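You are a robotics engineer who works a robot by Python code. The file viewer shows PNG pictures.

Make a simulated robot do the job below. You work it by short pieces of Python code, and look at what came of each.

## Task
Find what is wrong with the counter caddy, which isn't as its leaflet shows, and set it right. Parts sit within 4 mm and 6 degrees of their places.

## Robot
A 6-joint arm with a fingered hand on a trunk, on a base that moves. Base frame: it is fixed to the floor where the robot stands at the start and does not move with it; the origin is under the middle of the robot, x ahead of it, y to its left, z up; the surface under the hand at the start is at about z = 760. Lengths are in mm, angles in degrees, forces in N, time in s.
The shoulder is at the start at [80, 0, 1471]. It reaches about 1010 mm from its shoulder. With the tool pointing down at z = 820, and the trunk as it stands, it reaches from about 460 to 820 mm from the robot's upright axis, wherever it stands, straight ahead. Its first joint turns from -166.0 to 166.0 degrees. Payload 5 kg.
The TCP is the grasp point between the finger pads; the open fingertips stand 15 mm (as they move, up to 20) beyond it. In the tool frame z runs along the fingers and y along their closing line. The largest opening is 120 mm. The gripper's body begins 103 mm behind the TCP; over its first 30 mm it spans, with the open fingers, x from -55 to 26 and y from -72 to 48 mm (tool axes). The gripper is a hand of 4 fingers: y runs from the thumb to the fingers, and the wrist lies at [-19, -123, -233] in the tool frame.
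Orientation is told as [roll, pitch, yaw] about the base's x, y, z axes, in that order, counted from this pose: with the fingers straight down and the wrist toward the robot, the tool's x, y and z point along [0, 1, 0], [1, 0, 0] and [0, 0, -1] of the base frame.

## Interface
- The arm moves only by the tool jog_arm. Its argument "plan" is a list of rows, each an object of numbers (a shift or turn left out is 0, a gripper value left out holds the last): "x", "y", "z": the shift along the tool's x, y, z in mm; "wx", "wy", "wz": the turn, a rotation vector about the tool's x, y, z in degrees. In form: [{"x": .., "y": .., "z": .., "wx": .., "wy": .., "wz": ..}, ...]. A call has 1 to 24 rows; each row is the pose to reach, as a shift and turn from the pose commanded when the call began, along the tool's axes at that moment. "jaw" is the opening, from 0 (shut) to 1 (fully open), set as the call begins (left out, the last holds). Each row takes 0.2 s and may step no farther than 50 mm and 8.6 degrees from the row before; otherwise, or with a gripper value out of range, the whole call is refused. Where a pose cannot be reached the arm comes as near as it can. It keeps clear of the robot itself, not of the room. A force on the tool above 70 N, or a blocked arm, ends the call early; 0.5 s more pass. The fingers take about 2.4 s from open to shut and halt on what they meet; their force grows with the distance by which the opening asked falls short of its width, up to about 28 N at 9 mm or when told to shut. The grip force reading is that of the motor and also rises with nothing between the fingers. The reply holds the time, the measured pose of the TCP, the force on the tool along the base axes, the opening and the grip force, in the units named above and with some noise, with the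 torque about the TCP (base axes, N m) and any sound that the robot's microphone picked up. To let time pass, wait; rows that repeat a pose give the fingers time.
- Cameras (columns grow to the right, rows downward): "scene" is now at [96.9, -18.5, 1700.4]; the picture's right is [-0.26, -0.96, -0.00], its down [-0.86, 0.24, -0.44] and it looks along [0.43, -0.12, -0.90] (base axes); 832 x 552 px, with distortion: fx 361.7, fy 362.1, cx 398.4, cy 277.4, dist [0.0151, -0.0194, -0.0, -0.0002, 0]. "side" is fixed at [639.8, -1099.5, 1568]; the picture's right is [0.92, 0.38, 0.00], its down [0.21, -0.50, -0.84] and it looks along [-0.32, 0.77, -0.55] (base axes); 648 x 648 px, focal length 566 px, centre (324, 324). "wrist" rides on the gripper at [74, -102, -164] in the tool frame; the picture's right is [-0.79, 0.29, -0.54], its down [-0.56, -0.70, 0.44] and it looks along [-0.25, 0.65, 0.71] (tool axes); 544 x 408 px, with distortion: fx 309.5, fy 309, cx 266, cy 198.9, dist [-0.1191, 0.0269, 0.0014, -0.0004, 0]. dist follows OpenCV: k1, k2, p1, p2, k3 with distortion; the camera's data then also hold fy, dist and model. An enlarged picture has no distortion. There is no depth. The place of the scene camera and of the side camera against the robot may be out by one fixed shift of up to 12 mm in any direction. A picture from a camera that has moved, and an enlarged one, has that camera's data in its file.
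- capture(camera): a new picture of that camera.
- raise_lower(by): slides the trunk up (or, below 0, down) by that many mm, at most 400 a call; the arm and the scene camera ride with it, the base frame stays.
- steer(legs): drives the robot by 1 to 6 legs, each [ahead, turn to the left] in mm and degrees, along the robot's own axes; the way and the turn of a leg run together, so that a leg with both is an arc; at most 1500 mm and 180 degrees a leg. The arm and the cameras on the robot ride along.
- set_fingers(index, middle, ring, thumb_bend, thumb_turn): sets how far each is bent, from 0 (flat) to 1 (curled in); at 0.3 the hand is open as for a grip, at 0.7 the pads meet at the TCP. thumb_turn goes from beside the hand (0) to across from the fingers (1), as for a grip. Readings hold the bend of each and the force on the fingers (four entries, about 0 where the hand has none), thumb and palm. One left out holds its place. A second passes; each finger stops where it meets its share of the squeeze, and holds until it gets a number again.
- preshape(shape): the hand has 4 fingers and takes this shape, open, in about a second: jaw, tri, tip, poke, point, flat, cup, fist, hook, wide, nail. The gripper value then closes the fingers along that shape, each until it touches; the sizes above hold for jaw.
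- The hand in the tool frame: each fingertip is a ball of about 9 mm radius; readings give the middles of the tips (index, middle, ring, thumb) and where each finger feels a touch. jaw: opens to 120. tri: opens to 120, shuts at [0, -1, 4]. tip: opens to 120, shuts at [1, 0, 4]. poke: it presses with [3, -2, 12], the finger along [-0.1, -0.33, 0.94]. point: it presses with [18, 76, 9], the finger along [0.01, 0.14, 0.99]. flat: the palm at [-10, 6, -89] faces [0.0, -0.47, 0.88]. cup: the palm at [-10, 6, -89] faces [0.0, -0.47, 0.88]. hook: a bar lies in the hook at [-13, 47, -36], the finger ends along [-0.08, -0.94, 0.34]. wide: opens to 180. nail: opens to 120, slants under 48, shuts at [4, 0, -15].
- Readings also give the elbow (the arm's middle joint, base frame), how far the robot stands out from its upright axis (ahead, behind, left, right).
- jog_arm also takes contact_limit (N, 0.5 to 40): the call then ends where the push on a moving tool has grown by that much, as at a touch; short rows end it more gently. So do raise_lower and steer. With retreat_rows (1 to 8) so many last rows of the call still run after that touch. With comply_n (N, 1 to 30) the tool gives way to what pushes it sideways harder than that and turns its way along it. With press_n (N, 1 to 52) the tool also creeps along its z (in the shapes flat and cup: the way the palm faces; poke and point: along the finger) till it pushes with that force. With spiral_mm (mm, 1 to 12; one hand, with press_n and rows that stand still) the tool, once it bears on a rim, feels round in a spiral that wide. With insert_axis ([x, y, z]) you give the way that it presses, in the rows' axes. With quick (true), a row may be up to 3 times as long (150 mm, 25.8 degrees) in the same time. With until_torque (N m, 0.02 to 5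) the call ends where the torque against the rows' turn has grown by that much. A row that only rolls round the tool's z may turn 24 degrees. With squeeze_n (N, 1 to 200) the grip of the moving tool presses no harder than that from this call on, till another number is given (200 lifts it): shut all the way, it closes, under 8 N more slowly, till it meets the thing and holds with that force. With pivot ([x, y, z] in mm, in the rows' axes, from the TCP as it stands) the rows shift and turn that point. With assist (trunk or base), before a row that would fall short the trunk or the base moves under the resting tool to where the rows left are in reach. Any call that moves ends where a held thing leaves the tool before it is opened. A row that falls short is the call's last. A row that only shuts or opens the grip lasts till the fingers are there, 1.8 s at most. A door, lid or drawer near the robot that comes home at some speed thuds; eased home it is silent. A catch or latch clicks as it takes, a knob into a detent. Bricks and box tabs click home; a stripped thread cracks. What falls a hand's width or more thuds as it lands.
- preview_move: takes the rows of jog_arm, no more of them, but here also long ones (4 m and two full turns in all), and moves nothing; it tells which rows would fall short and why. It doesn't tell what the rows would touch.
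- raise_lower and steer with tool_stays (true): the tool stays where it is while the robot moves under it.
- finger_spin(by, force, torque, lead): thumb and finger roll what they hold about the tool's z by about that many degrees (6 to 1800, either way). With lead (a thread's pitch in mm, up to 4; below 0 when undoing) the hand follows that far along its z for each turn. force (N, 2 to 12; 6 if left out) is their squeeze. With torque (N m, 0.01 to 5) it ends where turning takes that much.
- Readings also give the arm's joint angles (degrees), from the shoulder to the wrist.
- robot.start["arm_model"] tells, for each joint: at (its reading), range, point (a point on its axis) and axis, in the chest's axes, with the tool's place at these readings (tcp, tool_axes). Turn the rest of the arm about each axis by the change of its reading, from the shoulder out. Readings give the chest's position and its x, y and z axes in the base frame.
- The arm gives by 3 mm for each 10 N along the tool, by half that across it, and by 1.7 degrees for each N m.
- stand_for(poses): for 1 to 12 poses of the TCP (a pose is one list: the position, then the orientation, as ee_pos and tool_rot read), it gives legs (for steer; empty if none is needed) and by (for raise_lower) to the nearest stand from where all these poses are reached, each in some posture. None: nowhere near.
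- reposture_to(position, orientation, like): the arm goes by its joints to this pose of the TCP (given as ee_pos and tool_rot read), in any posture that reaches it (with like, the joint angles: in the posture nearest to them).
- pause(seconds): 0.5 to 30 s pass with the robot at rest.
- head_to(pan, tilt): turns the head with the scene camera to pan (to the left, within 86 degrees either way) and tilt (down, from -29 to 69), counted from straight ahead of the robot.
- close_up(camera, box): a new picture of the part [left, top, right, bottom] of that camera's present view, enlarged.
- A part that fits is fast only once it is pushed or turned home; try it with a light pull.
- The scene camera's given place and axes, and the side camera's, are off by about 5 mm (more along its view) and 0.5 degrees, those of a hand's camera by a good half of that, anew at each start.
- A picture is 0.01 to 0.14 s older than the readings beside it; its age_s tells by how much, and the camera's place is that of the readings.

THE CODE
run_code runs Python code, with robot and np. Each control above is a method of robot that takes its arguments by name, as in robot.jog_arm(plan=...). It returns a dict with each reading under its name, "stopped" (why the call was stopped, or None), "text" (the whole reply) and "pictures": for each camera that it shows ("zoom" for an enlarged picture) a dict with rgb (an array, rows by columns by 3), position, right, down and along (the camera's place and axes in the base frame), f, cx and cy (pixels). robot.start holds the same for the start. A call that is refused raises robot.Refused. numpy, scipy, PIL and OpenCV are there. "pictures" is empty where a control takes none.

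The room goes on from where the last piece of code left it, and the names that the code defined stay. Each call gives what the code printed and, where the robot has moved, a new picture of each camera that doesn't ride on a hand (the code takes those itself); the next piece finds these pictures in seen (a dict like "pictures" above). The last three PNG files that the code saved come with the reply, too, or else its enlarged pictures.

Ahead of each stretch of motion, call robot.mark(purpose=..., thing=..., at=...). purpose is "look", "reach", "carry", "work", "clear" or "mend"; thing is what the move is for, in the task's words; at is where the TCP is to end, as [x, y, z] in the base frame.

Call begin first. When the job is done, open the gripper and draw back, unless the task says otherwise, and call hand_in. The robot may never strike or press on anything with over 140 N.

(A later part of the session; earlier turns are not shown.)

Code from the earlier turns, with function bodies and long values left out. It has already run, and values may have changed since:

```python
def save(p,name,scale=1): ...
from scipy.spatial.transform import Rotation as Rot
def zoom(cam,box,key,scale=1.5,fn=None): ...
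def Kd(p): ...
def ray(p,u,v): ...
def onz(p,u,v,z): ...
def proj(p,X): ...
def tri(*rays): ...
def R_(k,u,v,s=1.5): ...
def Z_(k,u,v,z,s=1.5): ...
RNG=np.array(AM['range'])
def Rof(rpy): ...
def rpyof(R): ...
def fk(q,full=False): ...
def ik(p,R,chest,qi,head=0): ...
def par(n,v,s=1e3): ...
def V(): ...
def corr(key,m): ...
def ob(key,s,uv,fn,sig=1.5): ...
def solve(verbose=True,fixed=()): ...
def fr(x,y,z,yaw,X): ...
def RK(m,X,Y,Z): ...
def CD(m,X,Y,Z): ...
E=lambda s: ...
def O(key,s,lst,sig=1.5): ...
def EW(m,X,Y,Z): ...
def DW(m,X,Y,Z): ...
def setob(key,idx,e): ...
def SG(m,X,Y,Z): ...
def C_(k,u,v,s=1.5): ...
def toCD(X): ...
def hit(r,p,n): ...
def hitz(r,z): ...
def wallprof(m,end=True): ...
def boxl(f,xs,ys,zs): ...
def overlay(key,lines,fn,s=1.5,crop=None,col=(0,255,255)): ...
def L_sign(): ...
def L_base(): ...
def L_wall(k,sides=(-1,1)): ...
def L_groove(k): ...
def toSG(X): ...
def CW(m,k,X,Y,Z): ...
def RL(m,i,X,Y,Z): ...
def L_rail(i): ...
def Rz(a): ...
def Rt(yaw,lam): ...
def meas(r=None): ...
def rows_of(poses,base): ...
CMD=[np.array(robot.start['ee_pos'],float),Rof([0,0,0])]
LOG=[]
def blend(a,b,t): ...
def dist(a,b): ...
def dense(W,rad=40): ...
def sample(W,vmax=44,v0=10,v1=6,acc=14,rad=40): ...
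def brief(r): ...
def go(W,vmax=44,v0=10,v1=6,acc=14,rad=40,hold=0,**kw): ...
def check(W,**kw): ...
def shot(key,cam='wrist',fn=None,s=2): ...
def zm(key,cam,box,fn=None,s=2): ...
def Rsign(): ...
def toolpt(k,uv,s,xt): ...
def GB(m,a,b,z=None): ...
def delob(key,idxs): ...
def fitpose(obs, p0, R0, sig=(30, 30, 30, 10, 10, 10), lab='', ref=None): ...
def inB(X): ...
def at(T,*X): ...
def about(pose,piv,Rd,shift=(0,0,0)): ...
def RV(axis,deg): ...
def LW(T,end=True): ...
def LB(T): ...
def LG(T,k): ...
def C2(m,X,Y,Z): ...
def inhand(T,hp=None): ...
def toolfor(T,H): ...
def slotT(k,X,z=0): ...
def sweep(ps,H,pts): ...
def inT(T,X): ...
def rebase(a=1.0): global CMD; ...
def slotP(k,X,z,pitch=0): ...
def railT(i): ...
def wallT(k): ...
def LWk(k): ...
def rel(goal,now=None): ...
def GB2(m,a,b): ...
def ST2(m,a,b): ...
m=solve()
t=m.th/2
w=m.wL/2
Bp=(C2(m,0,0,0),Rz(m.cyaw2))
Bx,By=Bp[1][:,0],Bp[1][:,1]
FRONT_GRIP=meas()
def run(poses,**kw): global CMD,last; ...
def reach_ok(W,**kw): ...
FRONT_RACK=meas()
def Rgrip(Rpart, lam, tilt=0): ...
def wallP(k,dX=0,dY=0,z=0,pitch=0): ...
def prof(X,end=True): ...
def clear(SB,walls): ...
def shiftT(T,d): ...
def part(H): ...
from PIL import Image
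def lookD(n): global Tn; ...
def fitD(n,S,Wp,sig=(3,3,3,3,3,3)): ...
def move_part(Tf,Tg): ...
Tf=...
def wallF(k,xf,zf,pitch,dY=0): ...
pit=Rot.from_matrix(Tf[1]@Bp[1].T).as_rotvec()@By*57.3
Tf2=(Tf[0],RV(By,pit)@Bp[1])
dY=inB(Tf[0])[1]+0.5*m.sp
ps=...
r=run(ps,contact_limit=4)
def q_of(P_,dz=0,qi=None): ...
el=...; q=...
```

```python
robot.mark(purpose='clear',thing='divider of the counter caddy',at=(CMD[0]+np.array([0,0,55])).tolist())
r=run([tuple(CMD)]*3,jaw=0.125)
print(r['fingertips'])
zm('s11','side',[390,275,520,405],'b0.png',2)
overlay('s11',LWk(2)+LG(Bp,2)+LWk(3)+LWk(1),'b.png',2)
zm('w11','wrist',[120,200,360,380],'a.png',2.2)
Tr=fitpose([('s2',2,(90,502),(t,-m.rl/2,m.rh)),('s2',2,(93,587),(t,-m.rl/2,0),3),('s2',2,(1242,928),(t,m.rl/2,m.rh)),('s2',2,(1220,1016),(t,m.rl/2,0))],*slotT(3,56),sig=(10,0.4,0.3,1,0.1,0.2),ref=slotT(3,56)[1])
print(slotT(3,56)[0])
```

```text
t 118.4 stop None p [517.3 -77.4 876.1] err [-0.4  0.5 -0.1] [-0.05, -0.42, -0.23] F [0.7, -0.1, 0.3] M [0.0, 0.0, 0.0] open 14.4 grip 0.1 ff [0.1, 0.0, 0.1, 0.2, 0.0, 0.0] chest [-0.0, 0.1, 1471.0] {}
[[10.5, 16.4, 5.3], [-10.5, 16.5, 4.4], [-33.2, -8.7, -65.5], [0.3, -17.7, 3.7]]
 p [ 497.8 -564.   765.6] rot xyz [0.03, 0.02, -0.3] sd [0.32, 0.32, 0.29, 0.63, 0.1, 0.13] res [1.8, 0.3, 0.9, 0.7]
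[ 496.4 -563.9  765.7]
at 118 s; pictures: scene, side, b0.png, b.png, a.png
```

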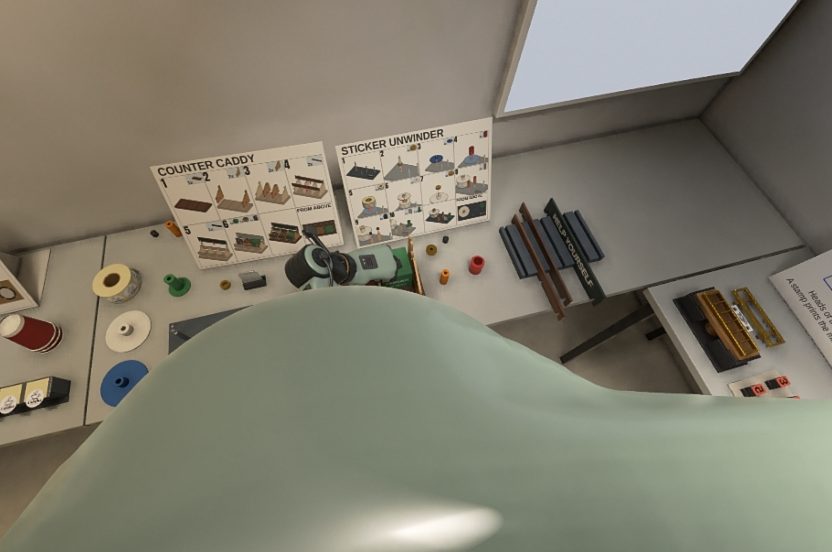

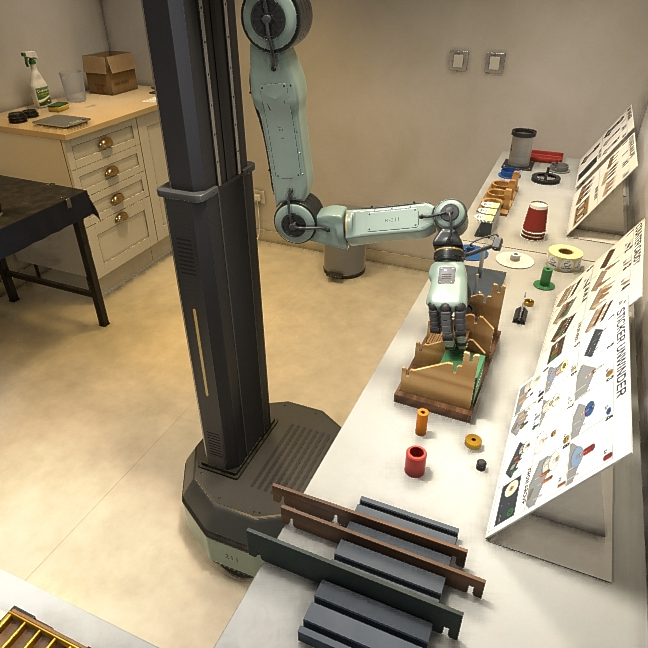

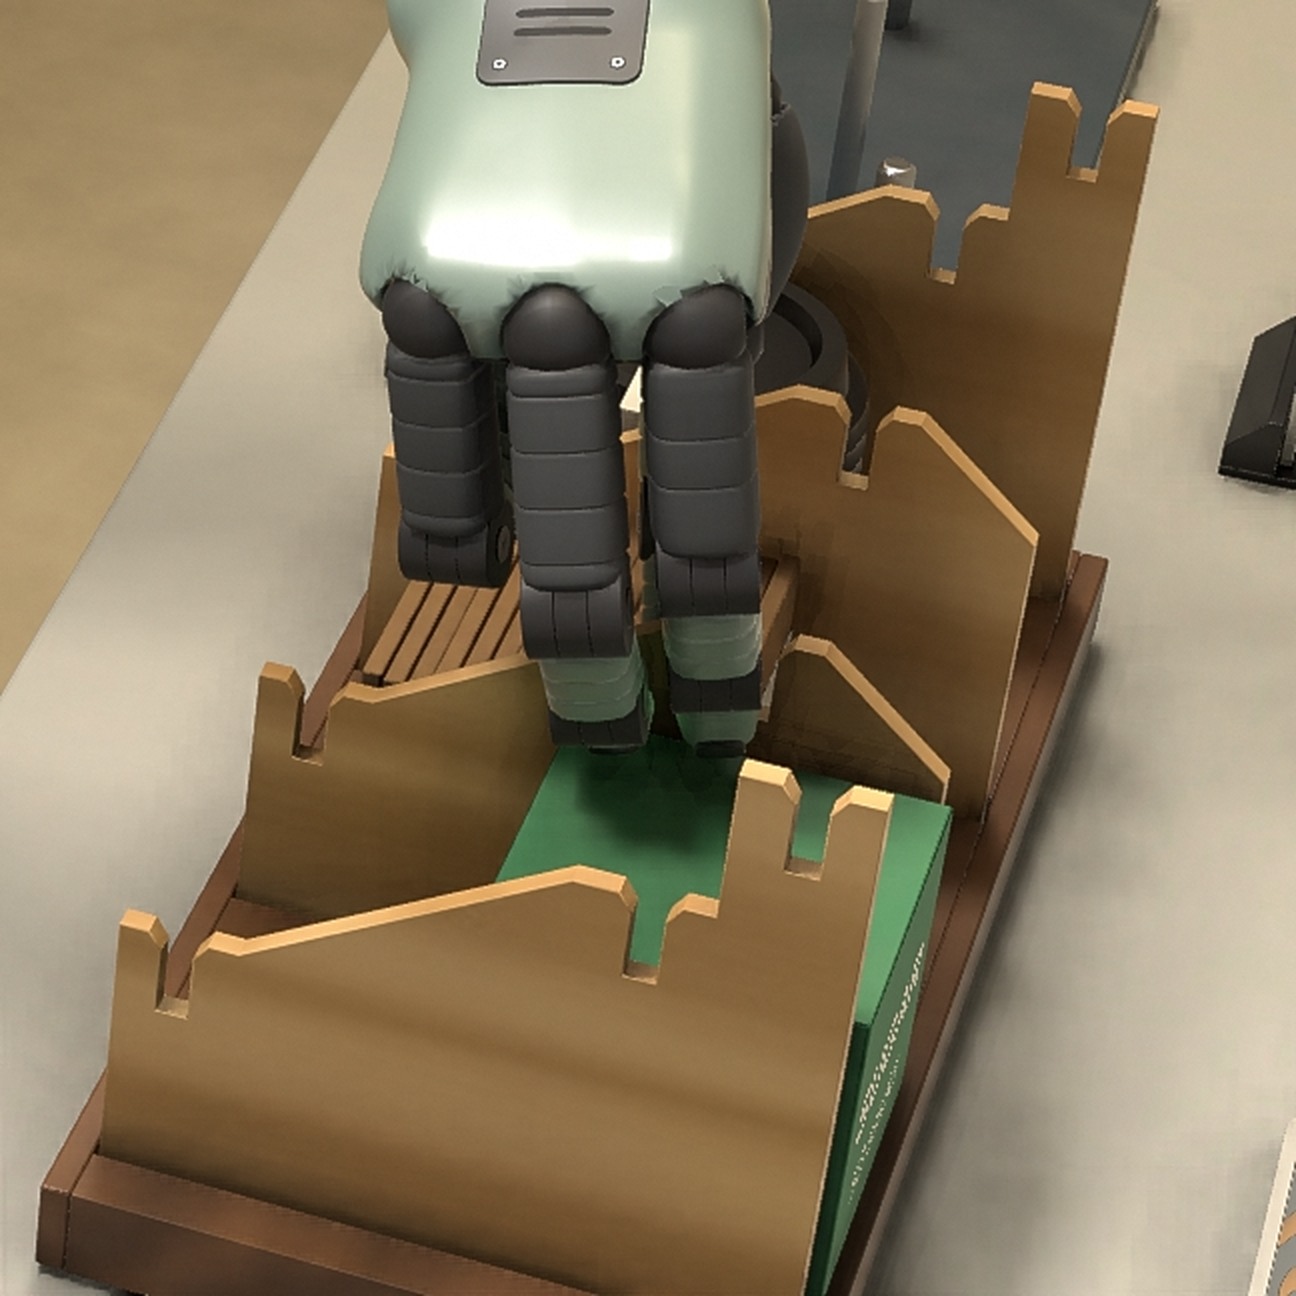

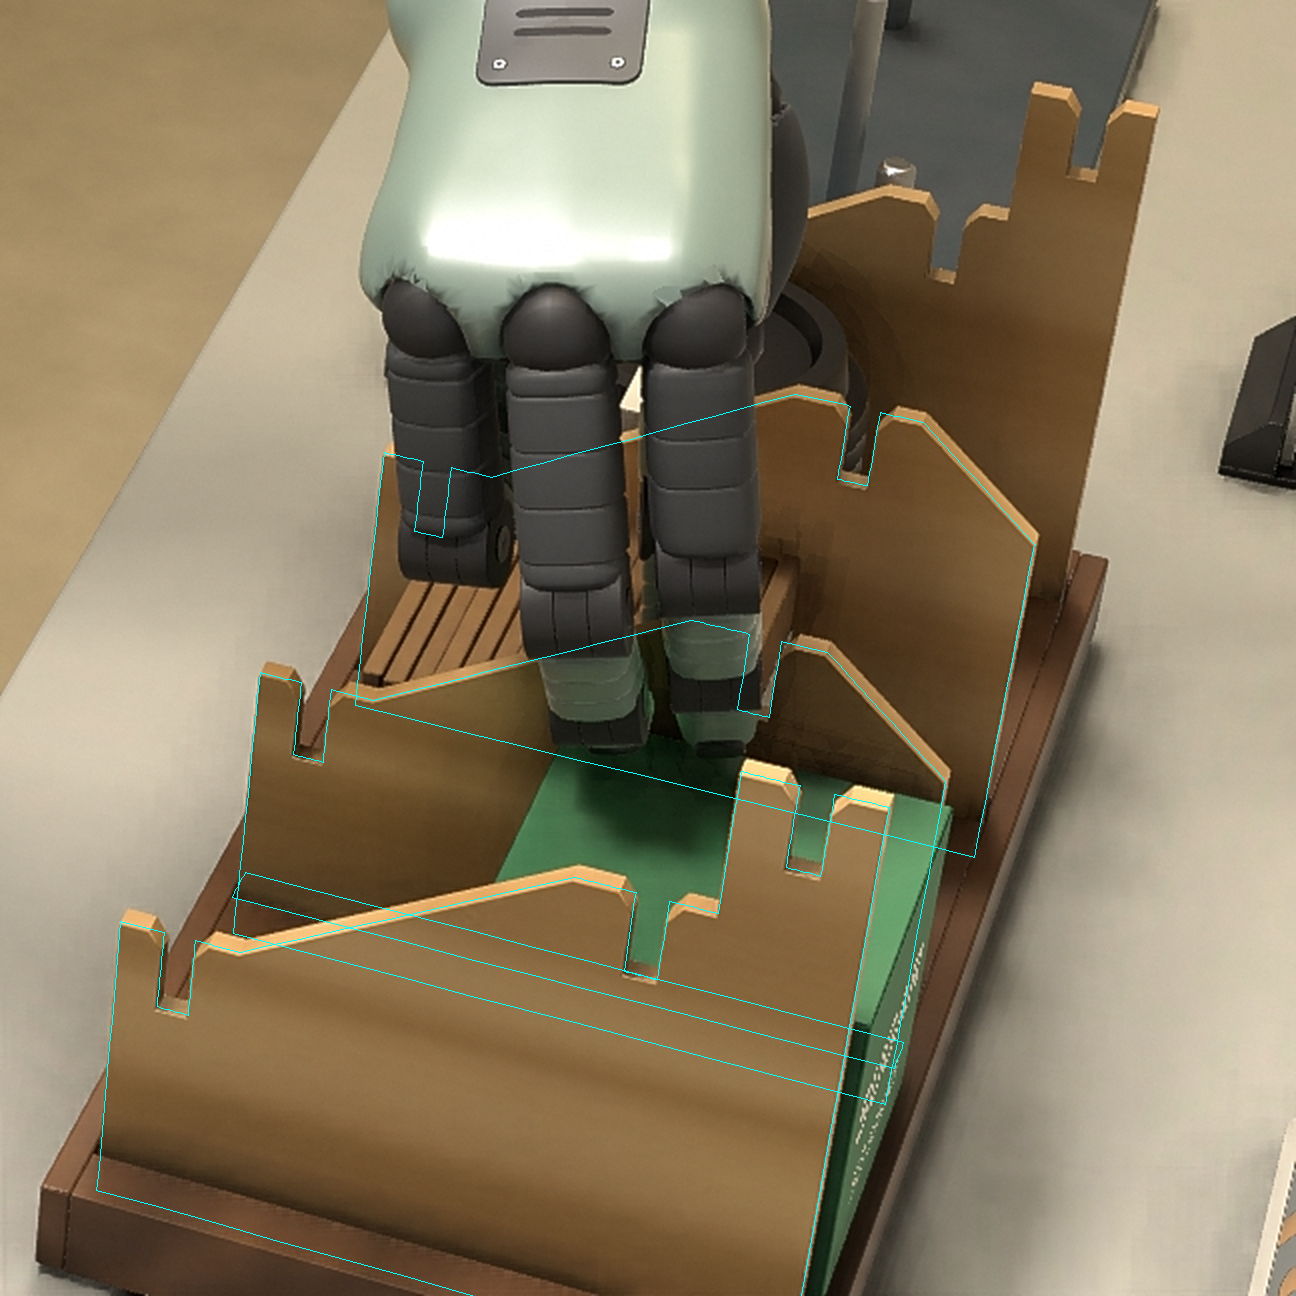

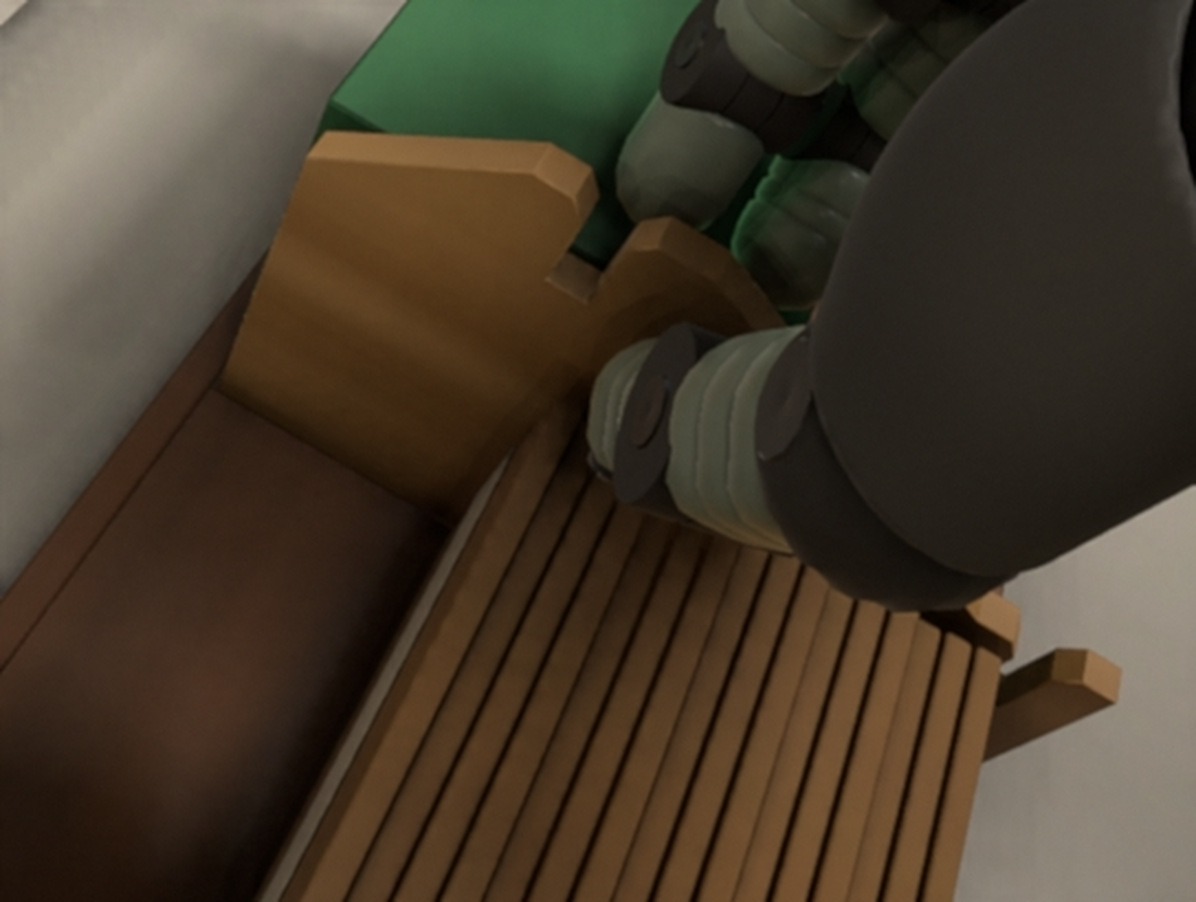

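```python
def Rrail(T,tilt,lam,yaw=0): return T[1]@Rz(yaw)@RV([0,1,0],tilt)@Rt(0,lam)
Rf=Rrail(Tr,-4,0,1.5)
FG=(at(Tr,0,-79.5,m.rh-10.0)-Rf@np.array([0,-1.0,3.5]),Rf)
print(FG[0],rpyof(Rf))
p0,R0=CMD
Wr=[(p0+np.array([0,0,52.]),R0,20),(np.array([492,-190,962.]),Rrail(Tr,-4,9,1.5),60),(FG[0]+np.array([0,0,170.]),Rf)]
assert reach_ok(Wr)
robot.mark(purpose='reach',thing='front rail of the counter caddy (in the rack)',at=FG[0].tolist())
r=go(Wr,vmax=46,v0=8,v1=14,acc=12)
if not r['stopped']:
    r=robot.raise_lower(by=-140); last=r; LOG.append(r); CMD=[CMD[0]+np.array([0,0,-140.]),CMD[1]]
    print(r['text'])
    print(meas()[0]-CMD[0])
def railL(T,side=1,h=None,ns=(-1.5,-.5,.5,1.5)):
    h=h or m.rh; a=m.nw/2; p=[(-m.rl/2,0)]
    for n in ns: y=n*m.sp; p+=[(y-a,0),(y-a,19.7),(y+a,19.7),(y+a,0)]
    p+=[(m.rl/2,0),(m.rl/2,h),(-m.rl/2,h),(-m.rl/2,0)]
    return [[at(T,side*t,y,z) for y,z in p]]
zm('w12','wrist',[0,100,440,408],'a0.png',2.2)
zm('s12','side',[265,440,495,630],'b0.png',2)
overlay('w12',railL(Tr,-1),'a.png',2.2)
overlay('s12',railL(Tr,1),'b.png',2)
```

```text
[ 418.4 -563.   798.5] [ -0.   -4.  -89.8]
16 rows: every row is in reach
t 121.8 stop None p [ 416.3 -563.3  966.1] err [-2.1 -0.3 -2.4] [0.37, -0.52, -0.09] F [0.0, -0.5, 0.5] M [0.01, -0.05, 0.01] open 14.2 grip 0.0 ff [0.1, 0.0, 0.0, 0.0, 0.0, 0.1] chest [-0.9, -0.3, 1470.8] {}
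time: 124.0
ee_pos: [415.1, -562.7, 828.7]
tool_rot: [0.5, -4.0, -90.0]
wrist_force: [-0.4, 0.7, 0.2]
moment: [-0.02, -0.01, 0.02]
opening: 14.2
grasp_force: 0.2
shape: tri
bend: [0.65, 0.65, 0.95, 0.65, 1.0]
finger forces: [0.1, 0.0, 0.0, 0.0, 0.0, 0.1]
fingertips: [[10.5, 16.4, 5.3], [-10.5, 16.5, 4.4], [-33.2, -8.7, -65.5], [0.3, -17.7, 3.7]]
joint angles: [53.5, 23.1, 0.0, 87.0, -23.2, -76.2, 35.3]
elbow: [197.6, -157.9, 970.3]
trunk travel left (down, up): [-610.0, 230.0]
robot x, y, heading: [-4.5, 0.4, 0.3]
stands out: [505.0, 296.0, 338.0, 625.0]
chest position: [0.2, -0.6, 1330.9]
chest axes: [[1.0, 0.0, 0.0001], [0.0, 1.0, 0.0], [-0.0001, 0.0, 1.0]]
head pan, tilt: [-15.4, 63.6]
[-3.3  0.3  0.2]
at 124 s; pictures: scene, side, b0.png, a.png, b.png
```

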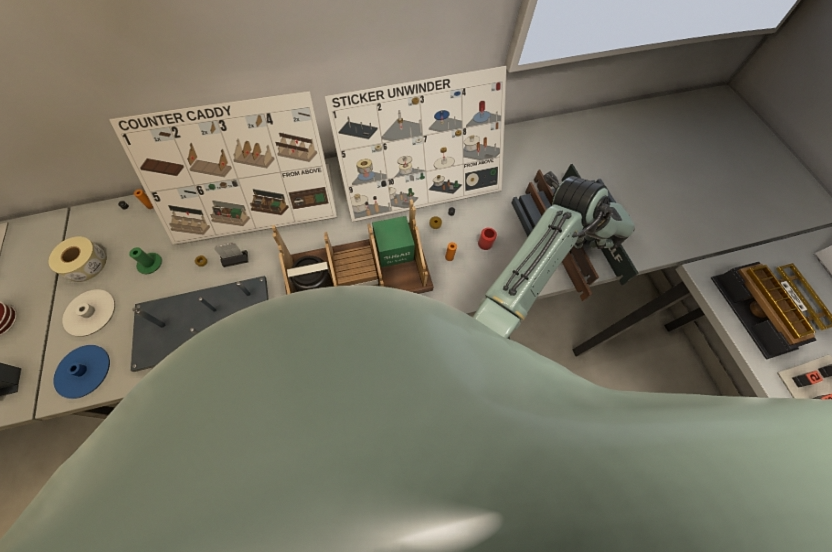

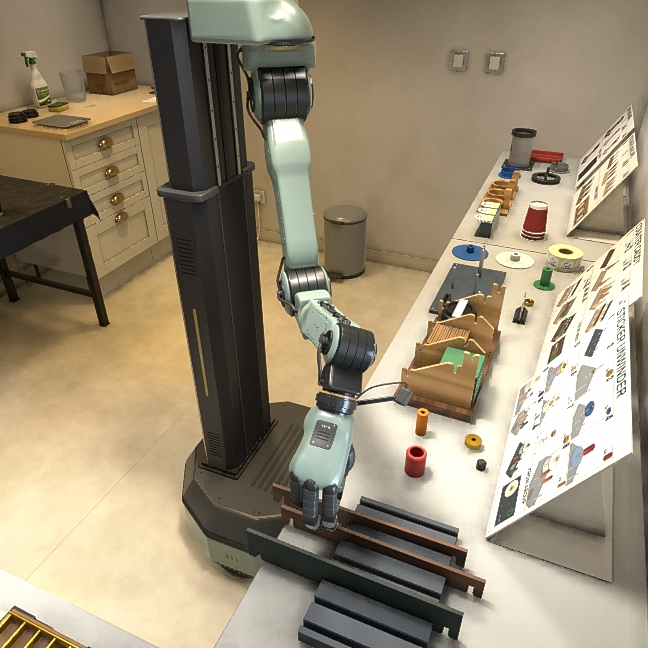

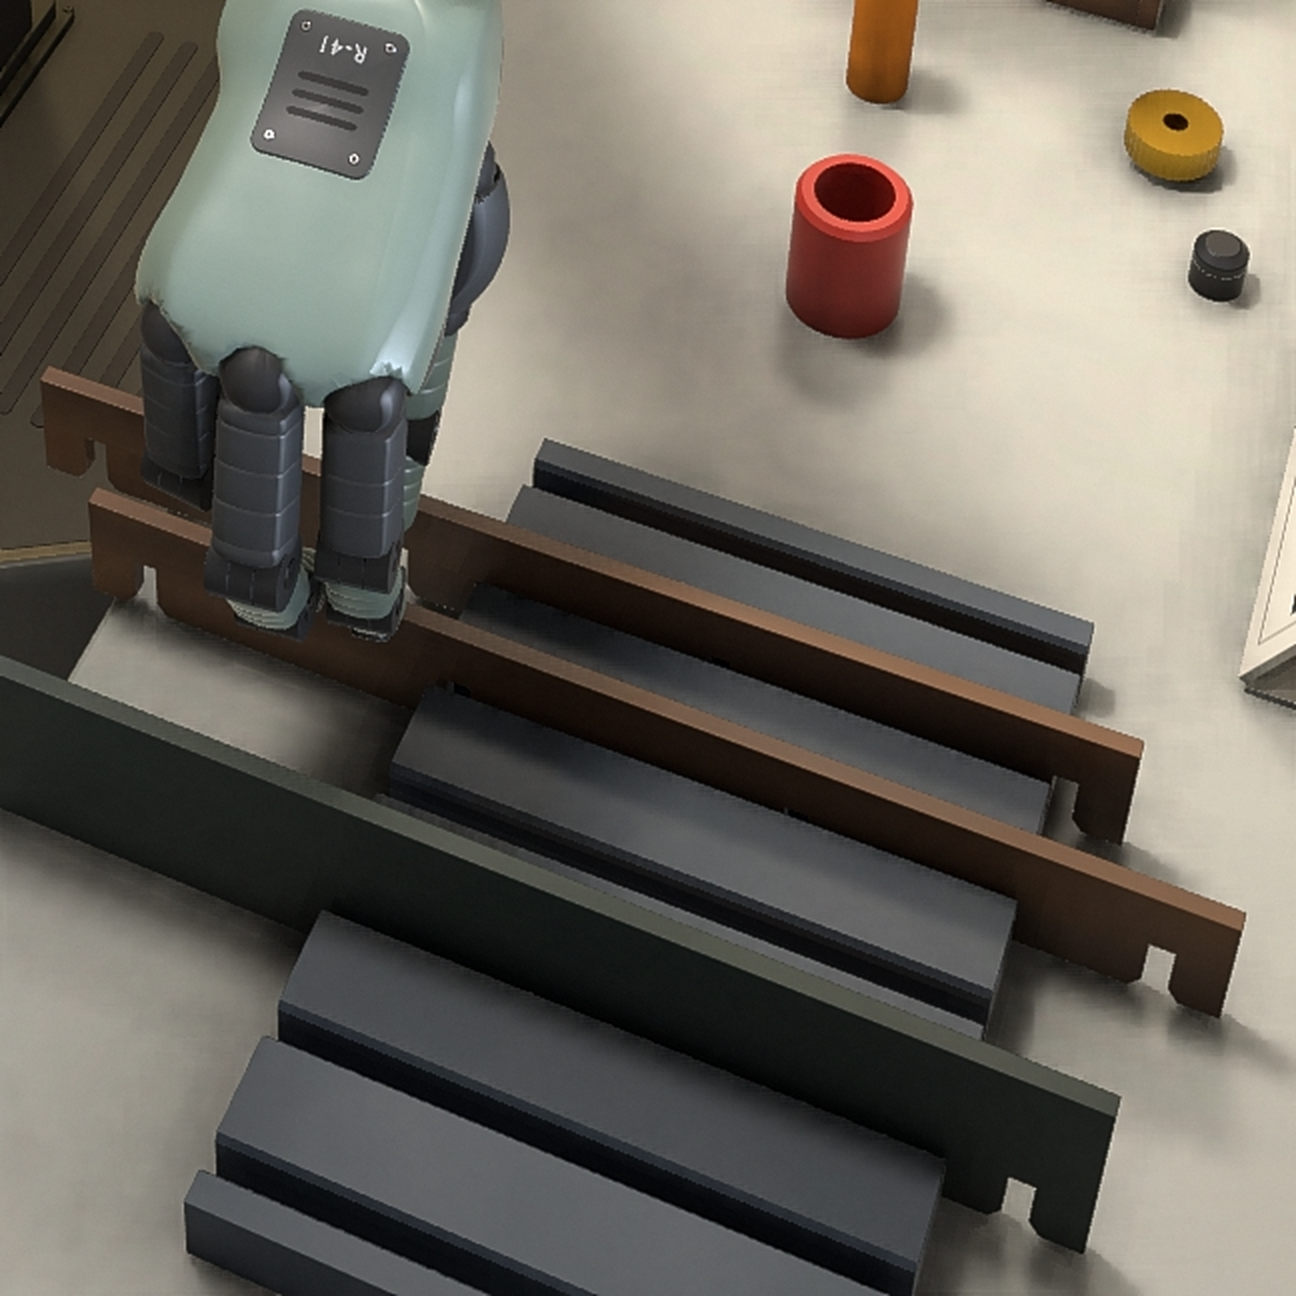

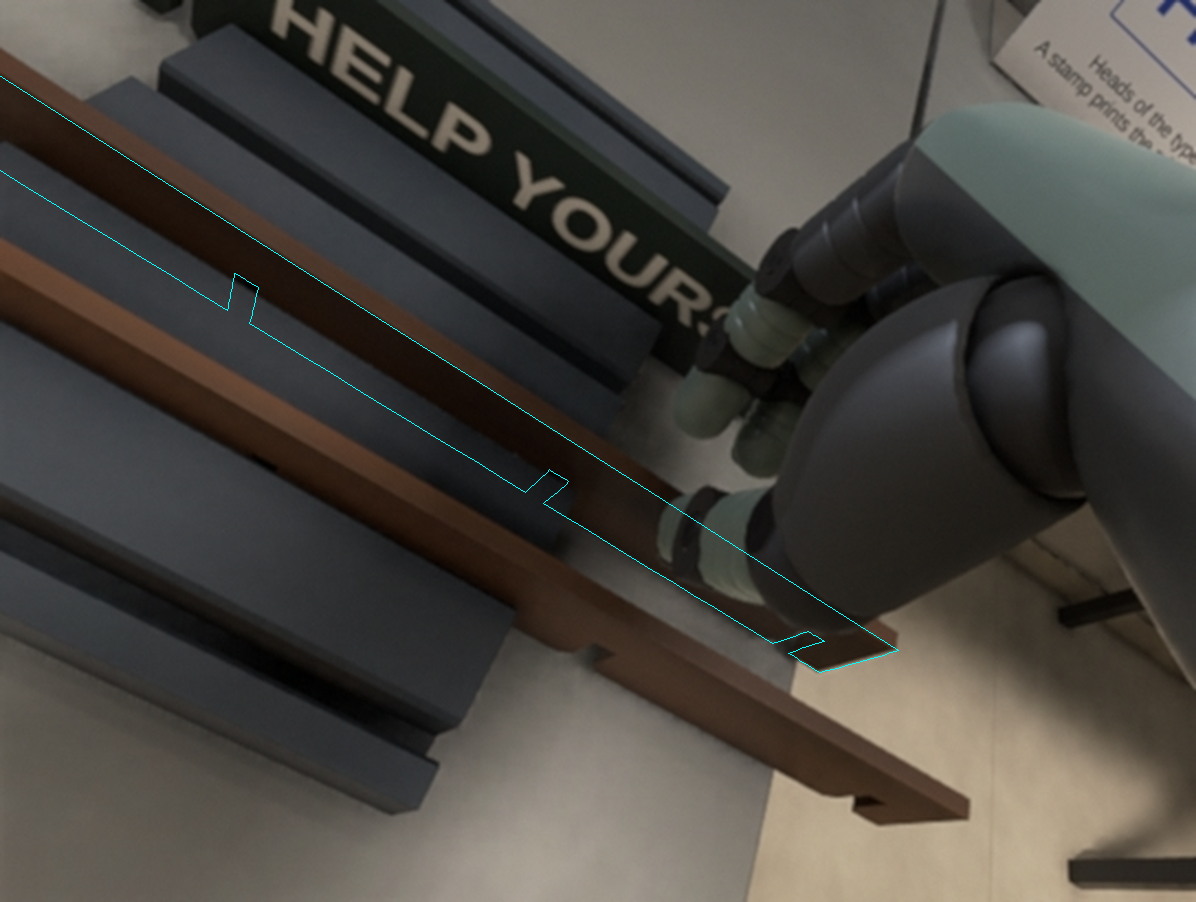

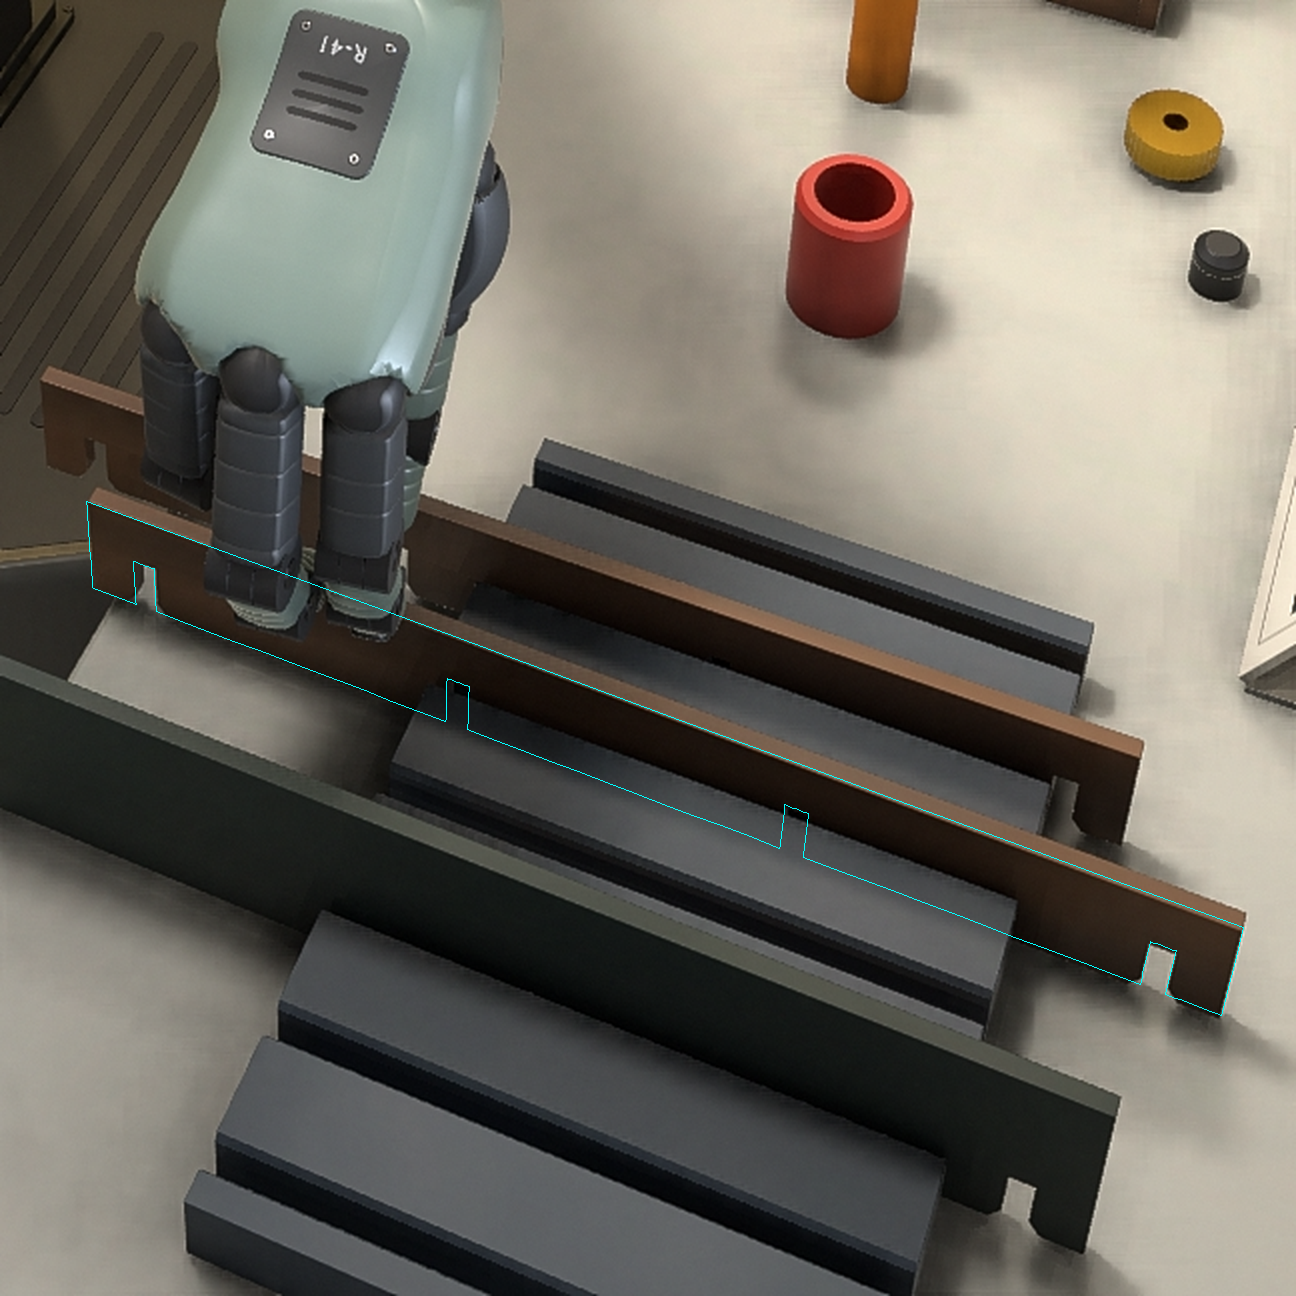

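```python
rebase(0.7)
goal=FG
r=go([goal],vmax=12,v0=8,v1=4,acc=5,contact_limit=3)
if not r['stopped']:
    r=run([tuple(CMD)]*2,jaw=0,squeeze_n=26)
print(r['text'])
for k in r['touch']:
    if k is not None and not isinstance(k,str): print(inT(Tr,meas()[0]+meas()[1]@np.array(k,float)))
zm('w13','wrist',[0,100,440,408],'a0.png',2.2)
zm('s13','side',[265,440,495,630],'b0.png',2)
zm('c13','scene',[265,200,445,319],'c0.png',2)
overlay('w13',railL(Tr,-1),'a.png',2.2)
overlay('s13',railL(Tr,1),'b.png',2)
overlay('c13',sum([[[at(wallT(k),x,y,z) for x,z in wallprof(m,k in (0,3))] for y in (t,-t)] for k in range(4)],[]),'c.png',2)
```

```text
t 125.6 stop None p [ 416.1 -561.8  797.6] err [-2.3  1.2 -0.9] [-0.13, 0.08, -0.23] F [0.1, -0.1, 0.2] M [0.0, 0.05, 0.0] open 14.2 grip 0.1 ff [0.0, 0.0, 0.1, 0.1, 0.0, 0.1] chest [0.3, -0.8, 1330.9] {}
t 126.9 stop None p [ 416.1 -561.6  797.4] err [-2.3  1.4 -1.1] [-0.13, 0.08, -0.23] F [-0.8, 0.5, -0.7] M [0.0, -0.02, 0.04] open 1.9 grip 26.4 ff [11.7, 12.1, 0.0, 0.1, 23.7, 0.1] chest [0.3, -0.7, 1330.9] {}
time: 126.9
ee_pos: [416.1, -561.6, 797.4]
tool_rot: [-0.1, -4.1, -90.0]
wrist_force: [-0.8, 0.5, -0.7]
mean force: [0.24, -0.35, 0.36]
moment: [0.0, -0.02, 0.04]
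opening: 1.9
grasp_force: 26.4
shape: tri
bend: [0.7, 0.7, 0.98, 0.7, 1.0]
finger forces: [11.7, 12.1, 0.0, 0.1, 23.7, 0.1]
fingertips: [[10.8, 8.9, 3.9], [-13.1, 9.5, 5.0], [-32.2, -8.2, -69.8], [0.0, -8.5, 3.2]]
touch: [[10.7, 4.2, 3.5], [-13.0, 2.9, 4.8], -, [-0.8, -1.7, 3.7]]
joint angles: [53.1, 22.4, 0.0, 82.8, -24.3, -72.0, 37.4]
elbow: [195.5, -152.3, 969.1]
joints allow a turn about the tool's z of: [80.0, -130.0]
trunk travel left (down, up): [-610.0, 230.0]
robot x, y, heading: [-4.5, 0.4, 0.3]
stands out: [508.0, 296.0, 338.0, 618.0]
chest position: [0.3, -0.7, 1330.9]
chest axes: [[1.0, 0.0, 0.0], [0.0, 1.0, 0.0001], [0.0, -0.0001, 1.0]]
head pan, tilt: [-15.4, 63.6]
[  3.6 -71.   28.6]
[  2.9 -94.7  27.2]
[ -2.  -82.6  28. ]
at 127 s; pictures: scene, side, a.png, b.png, c.png
```

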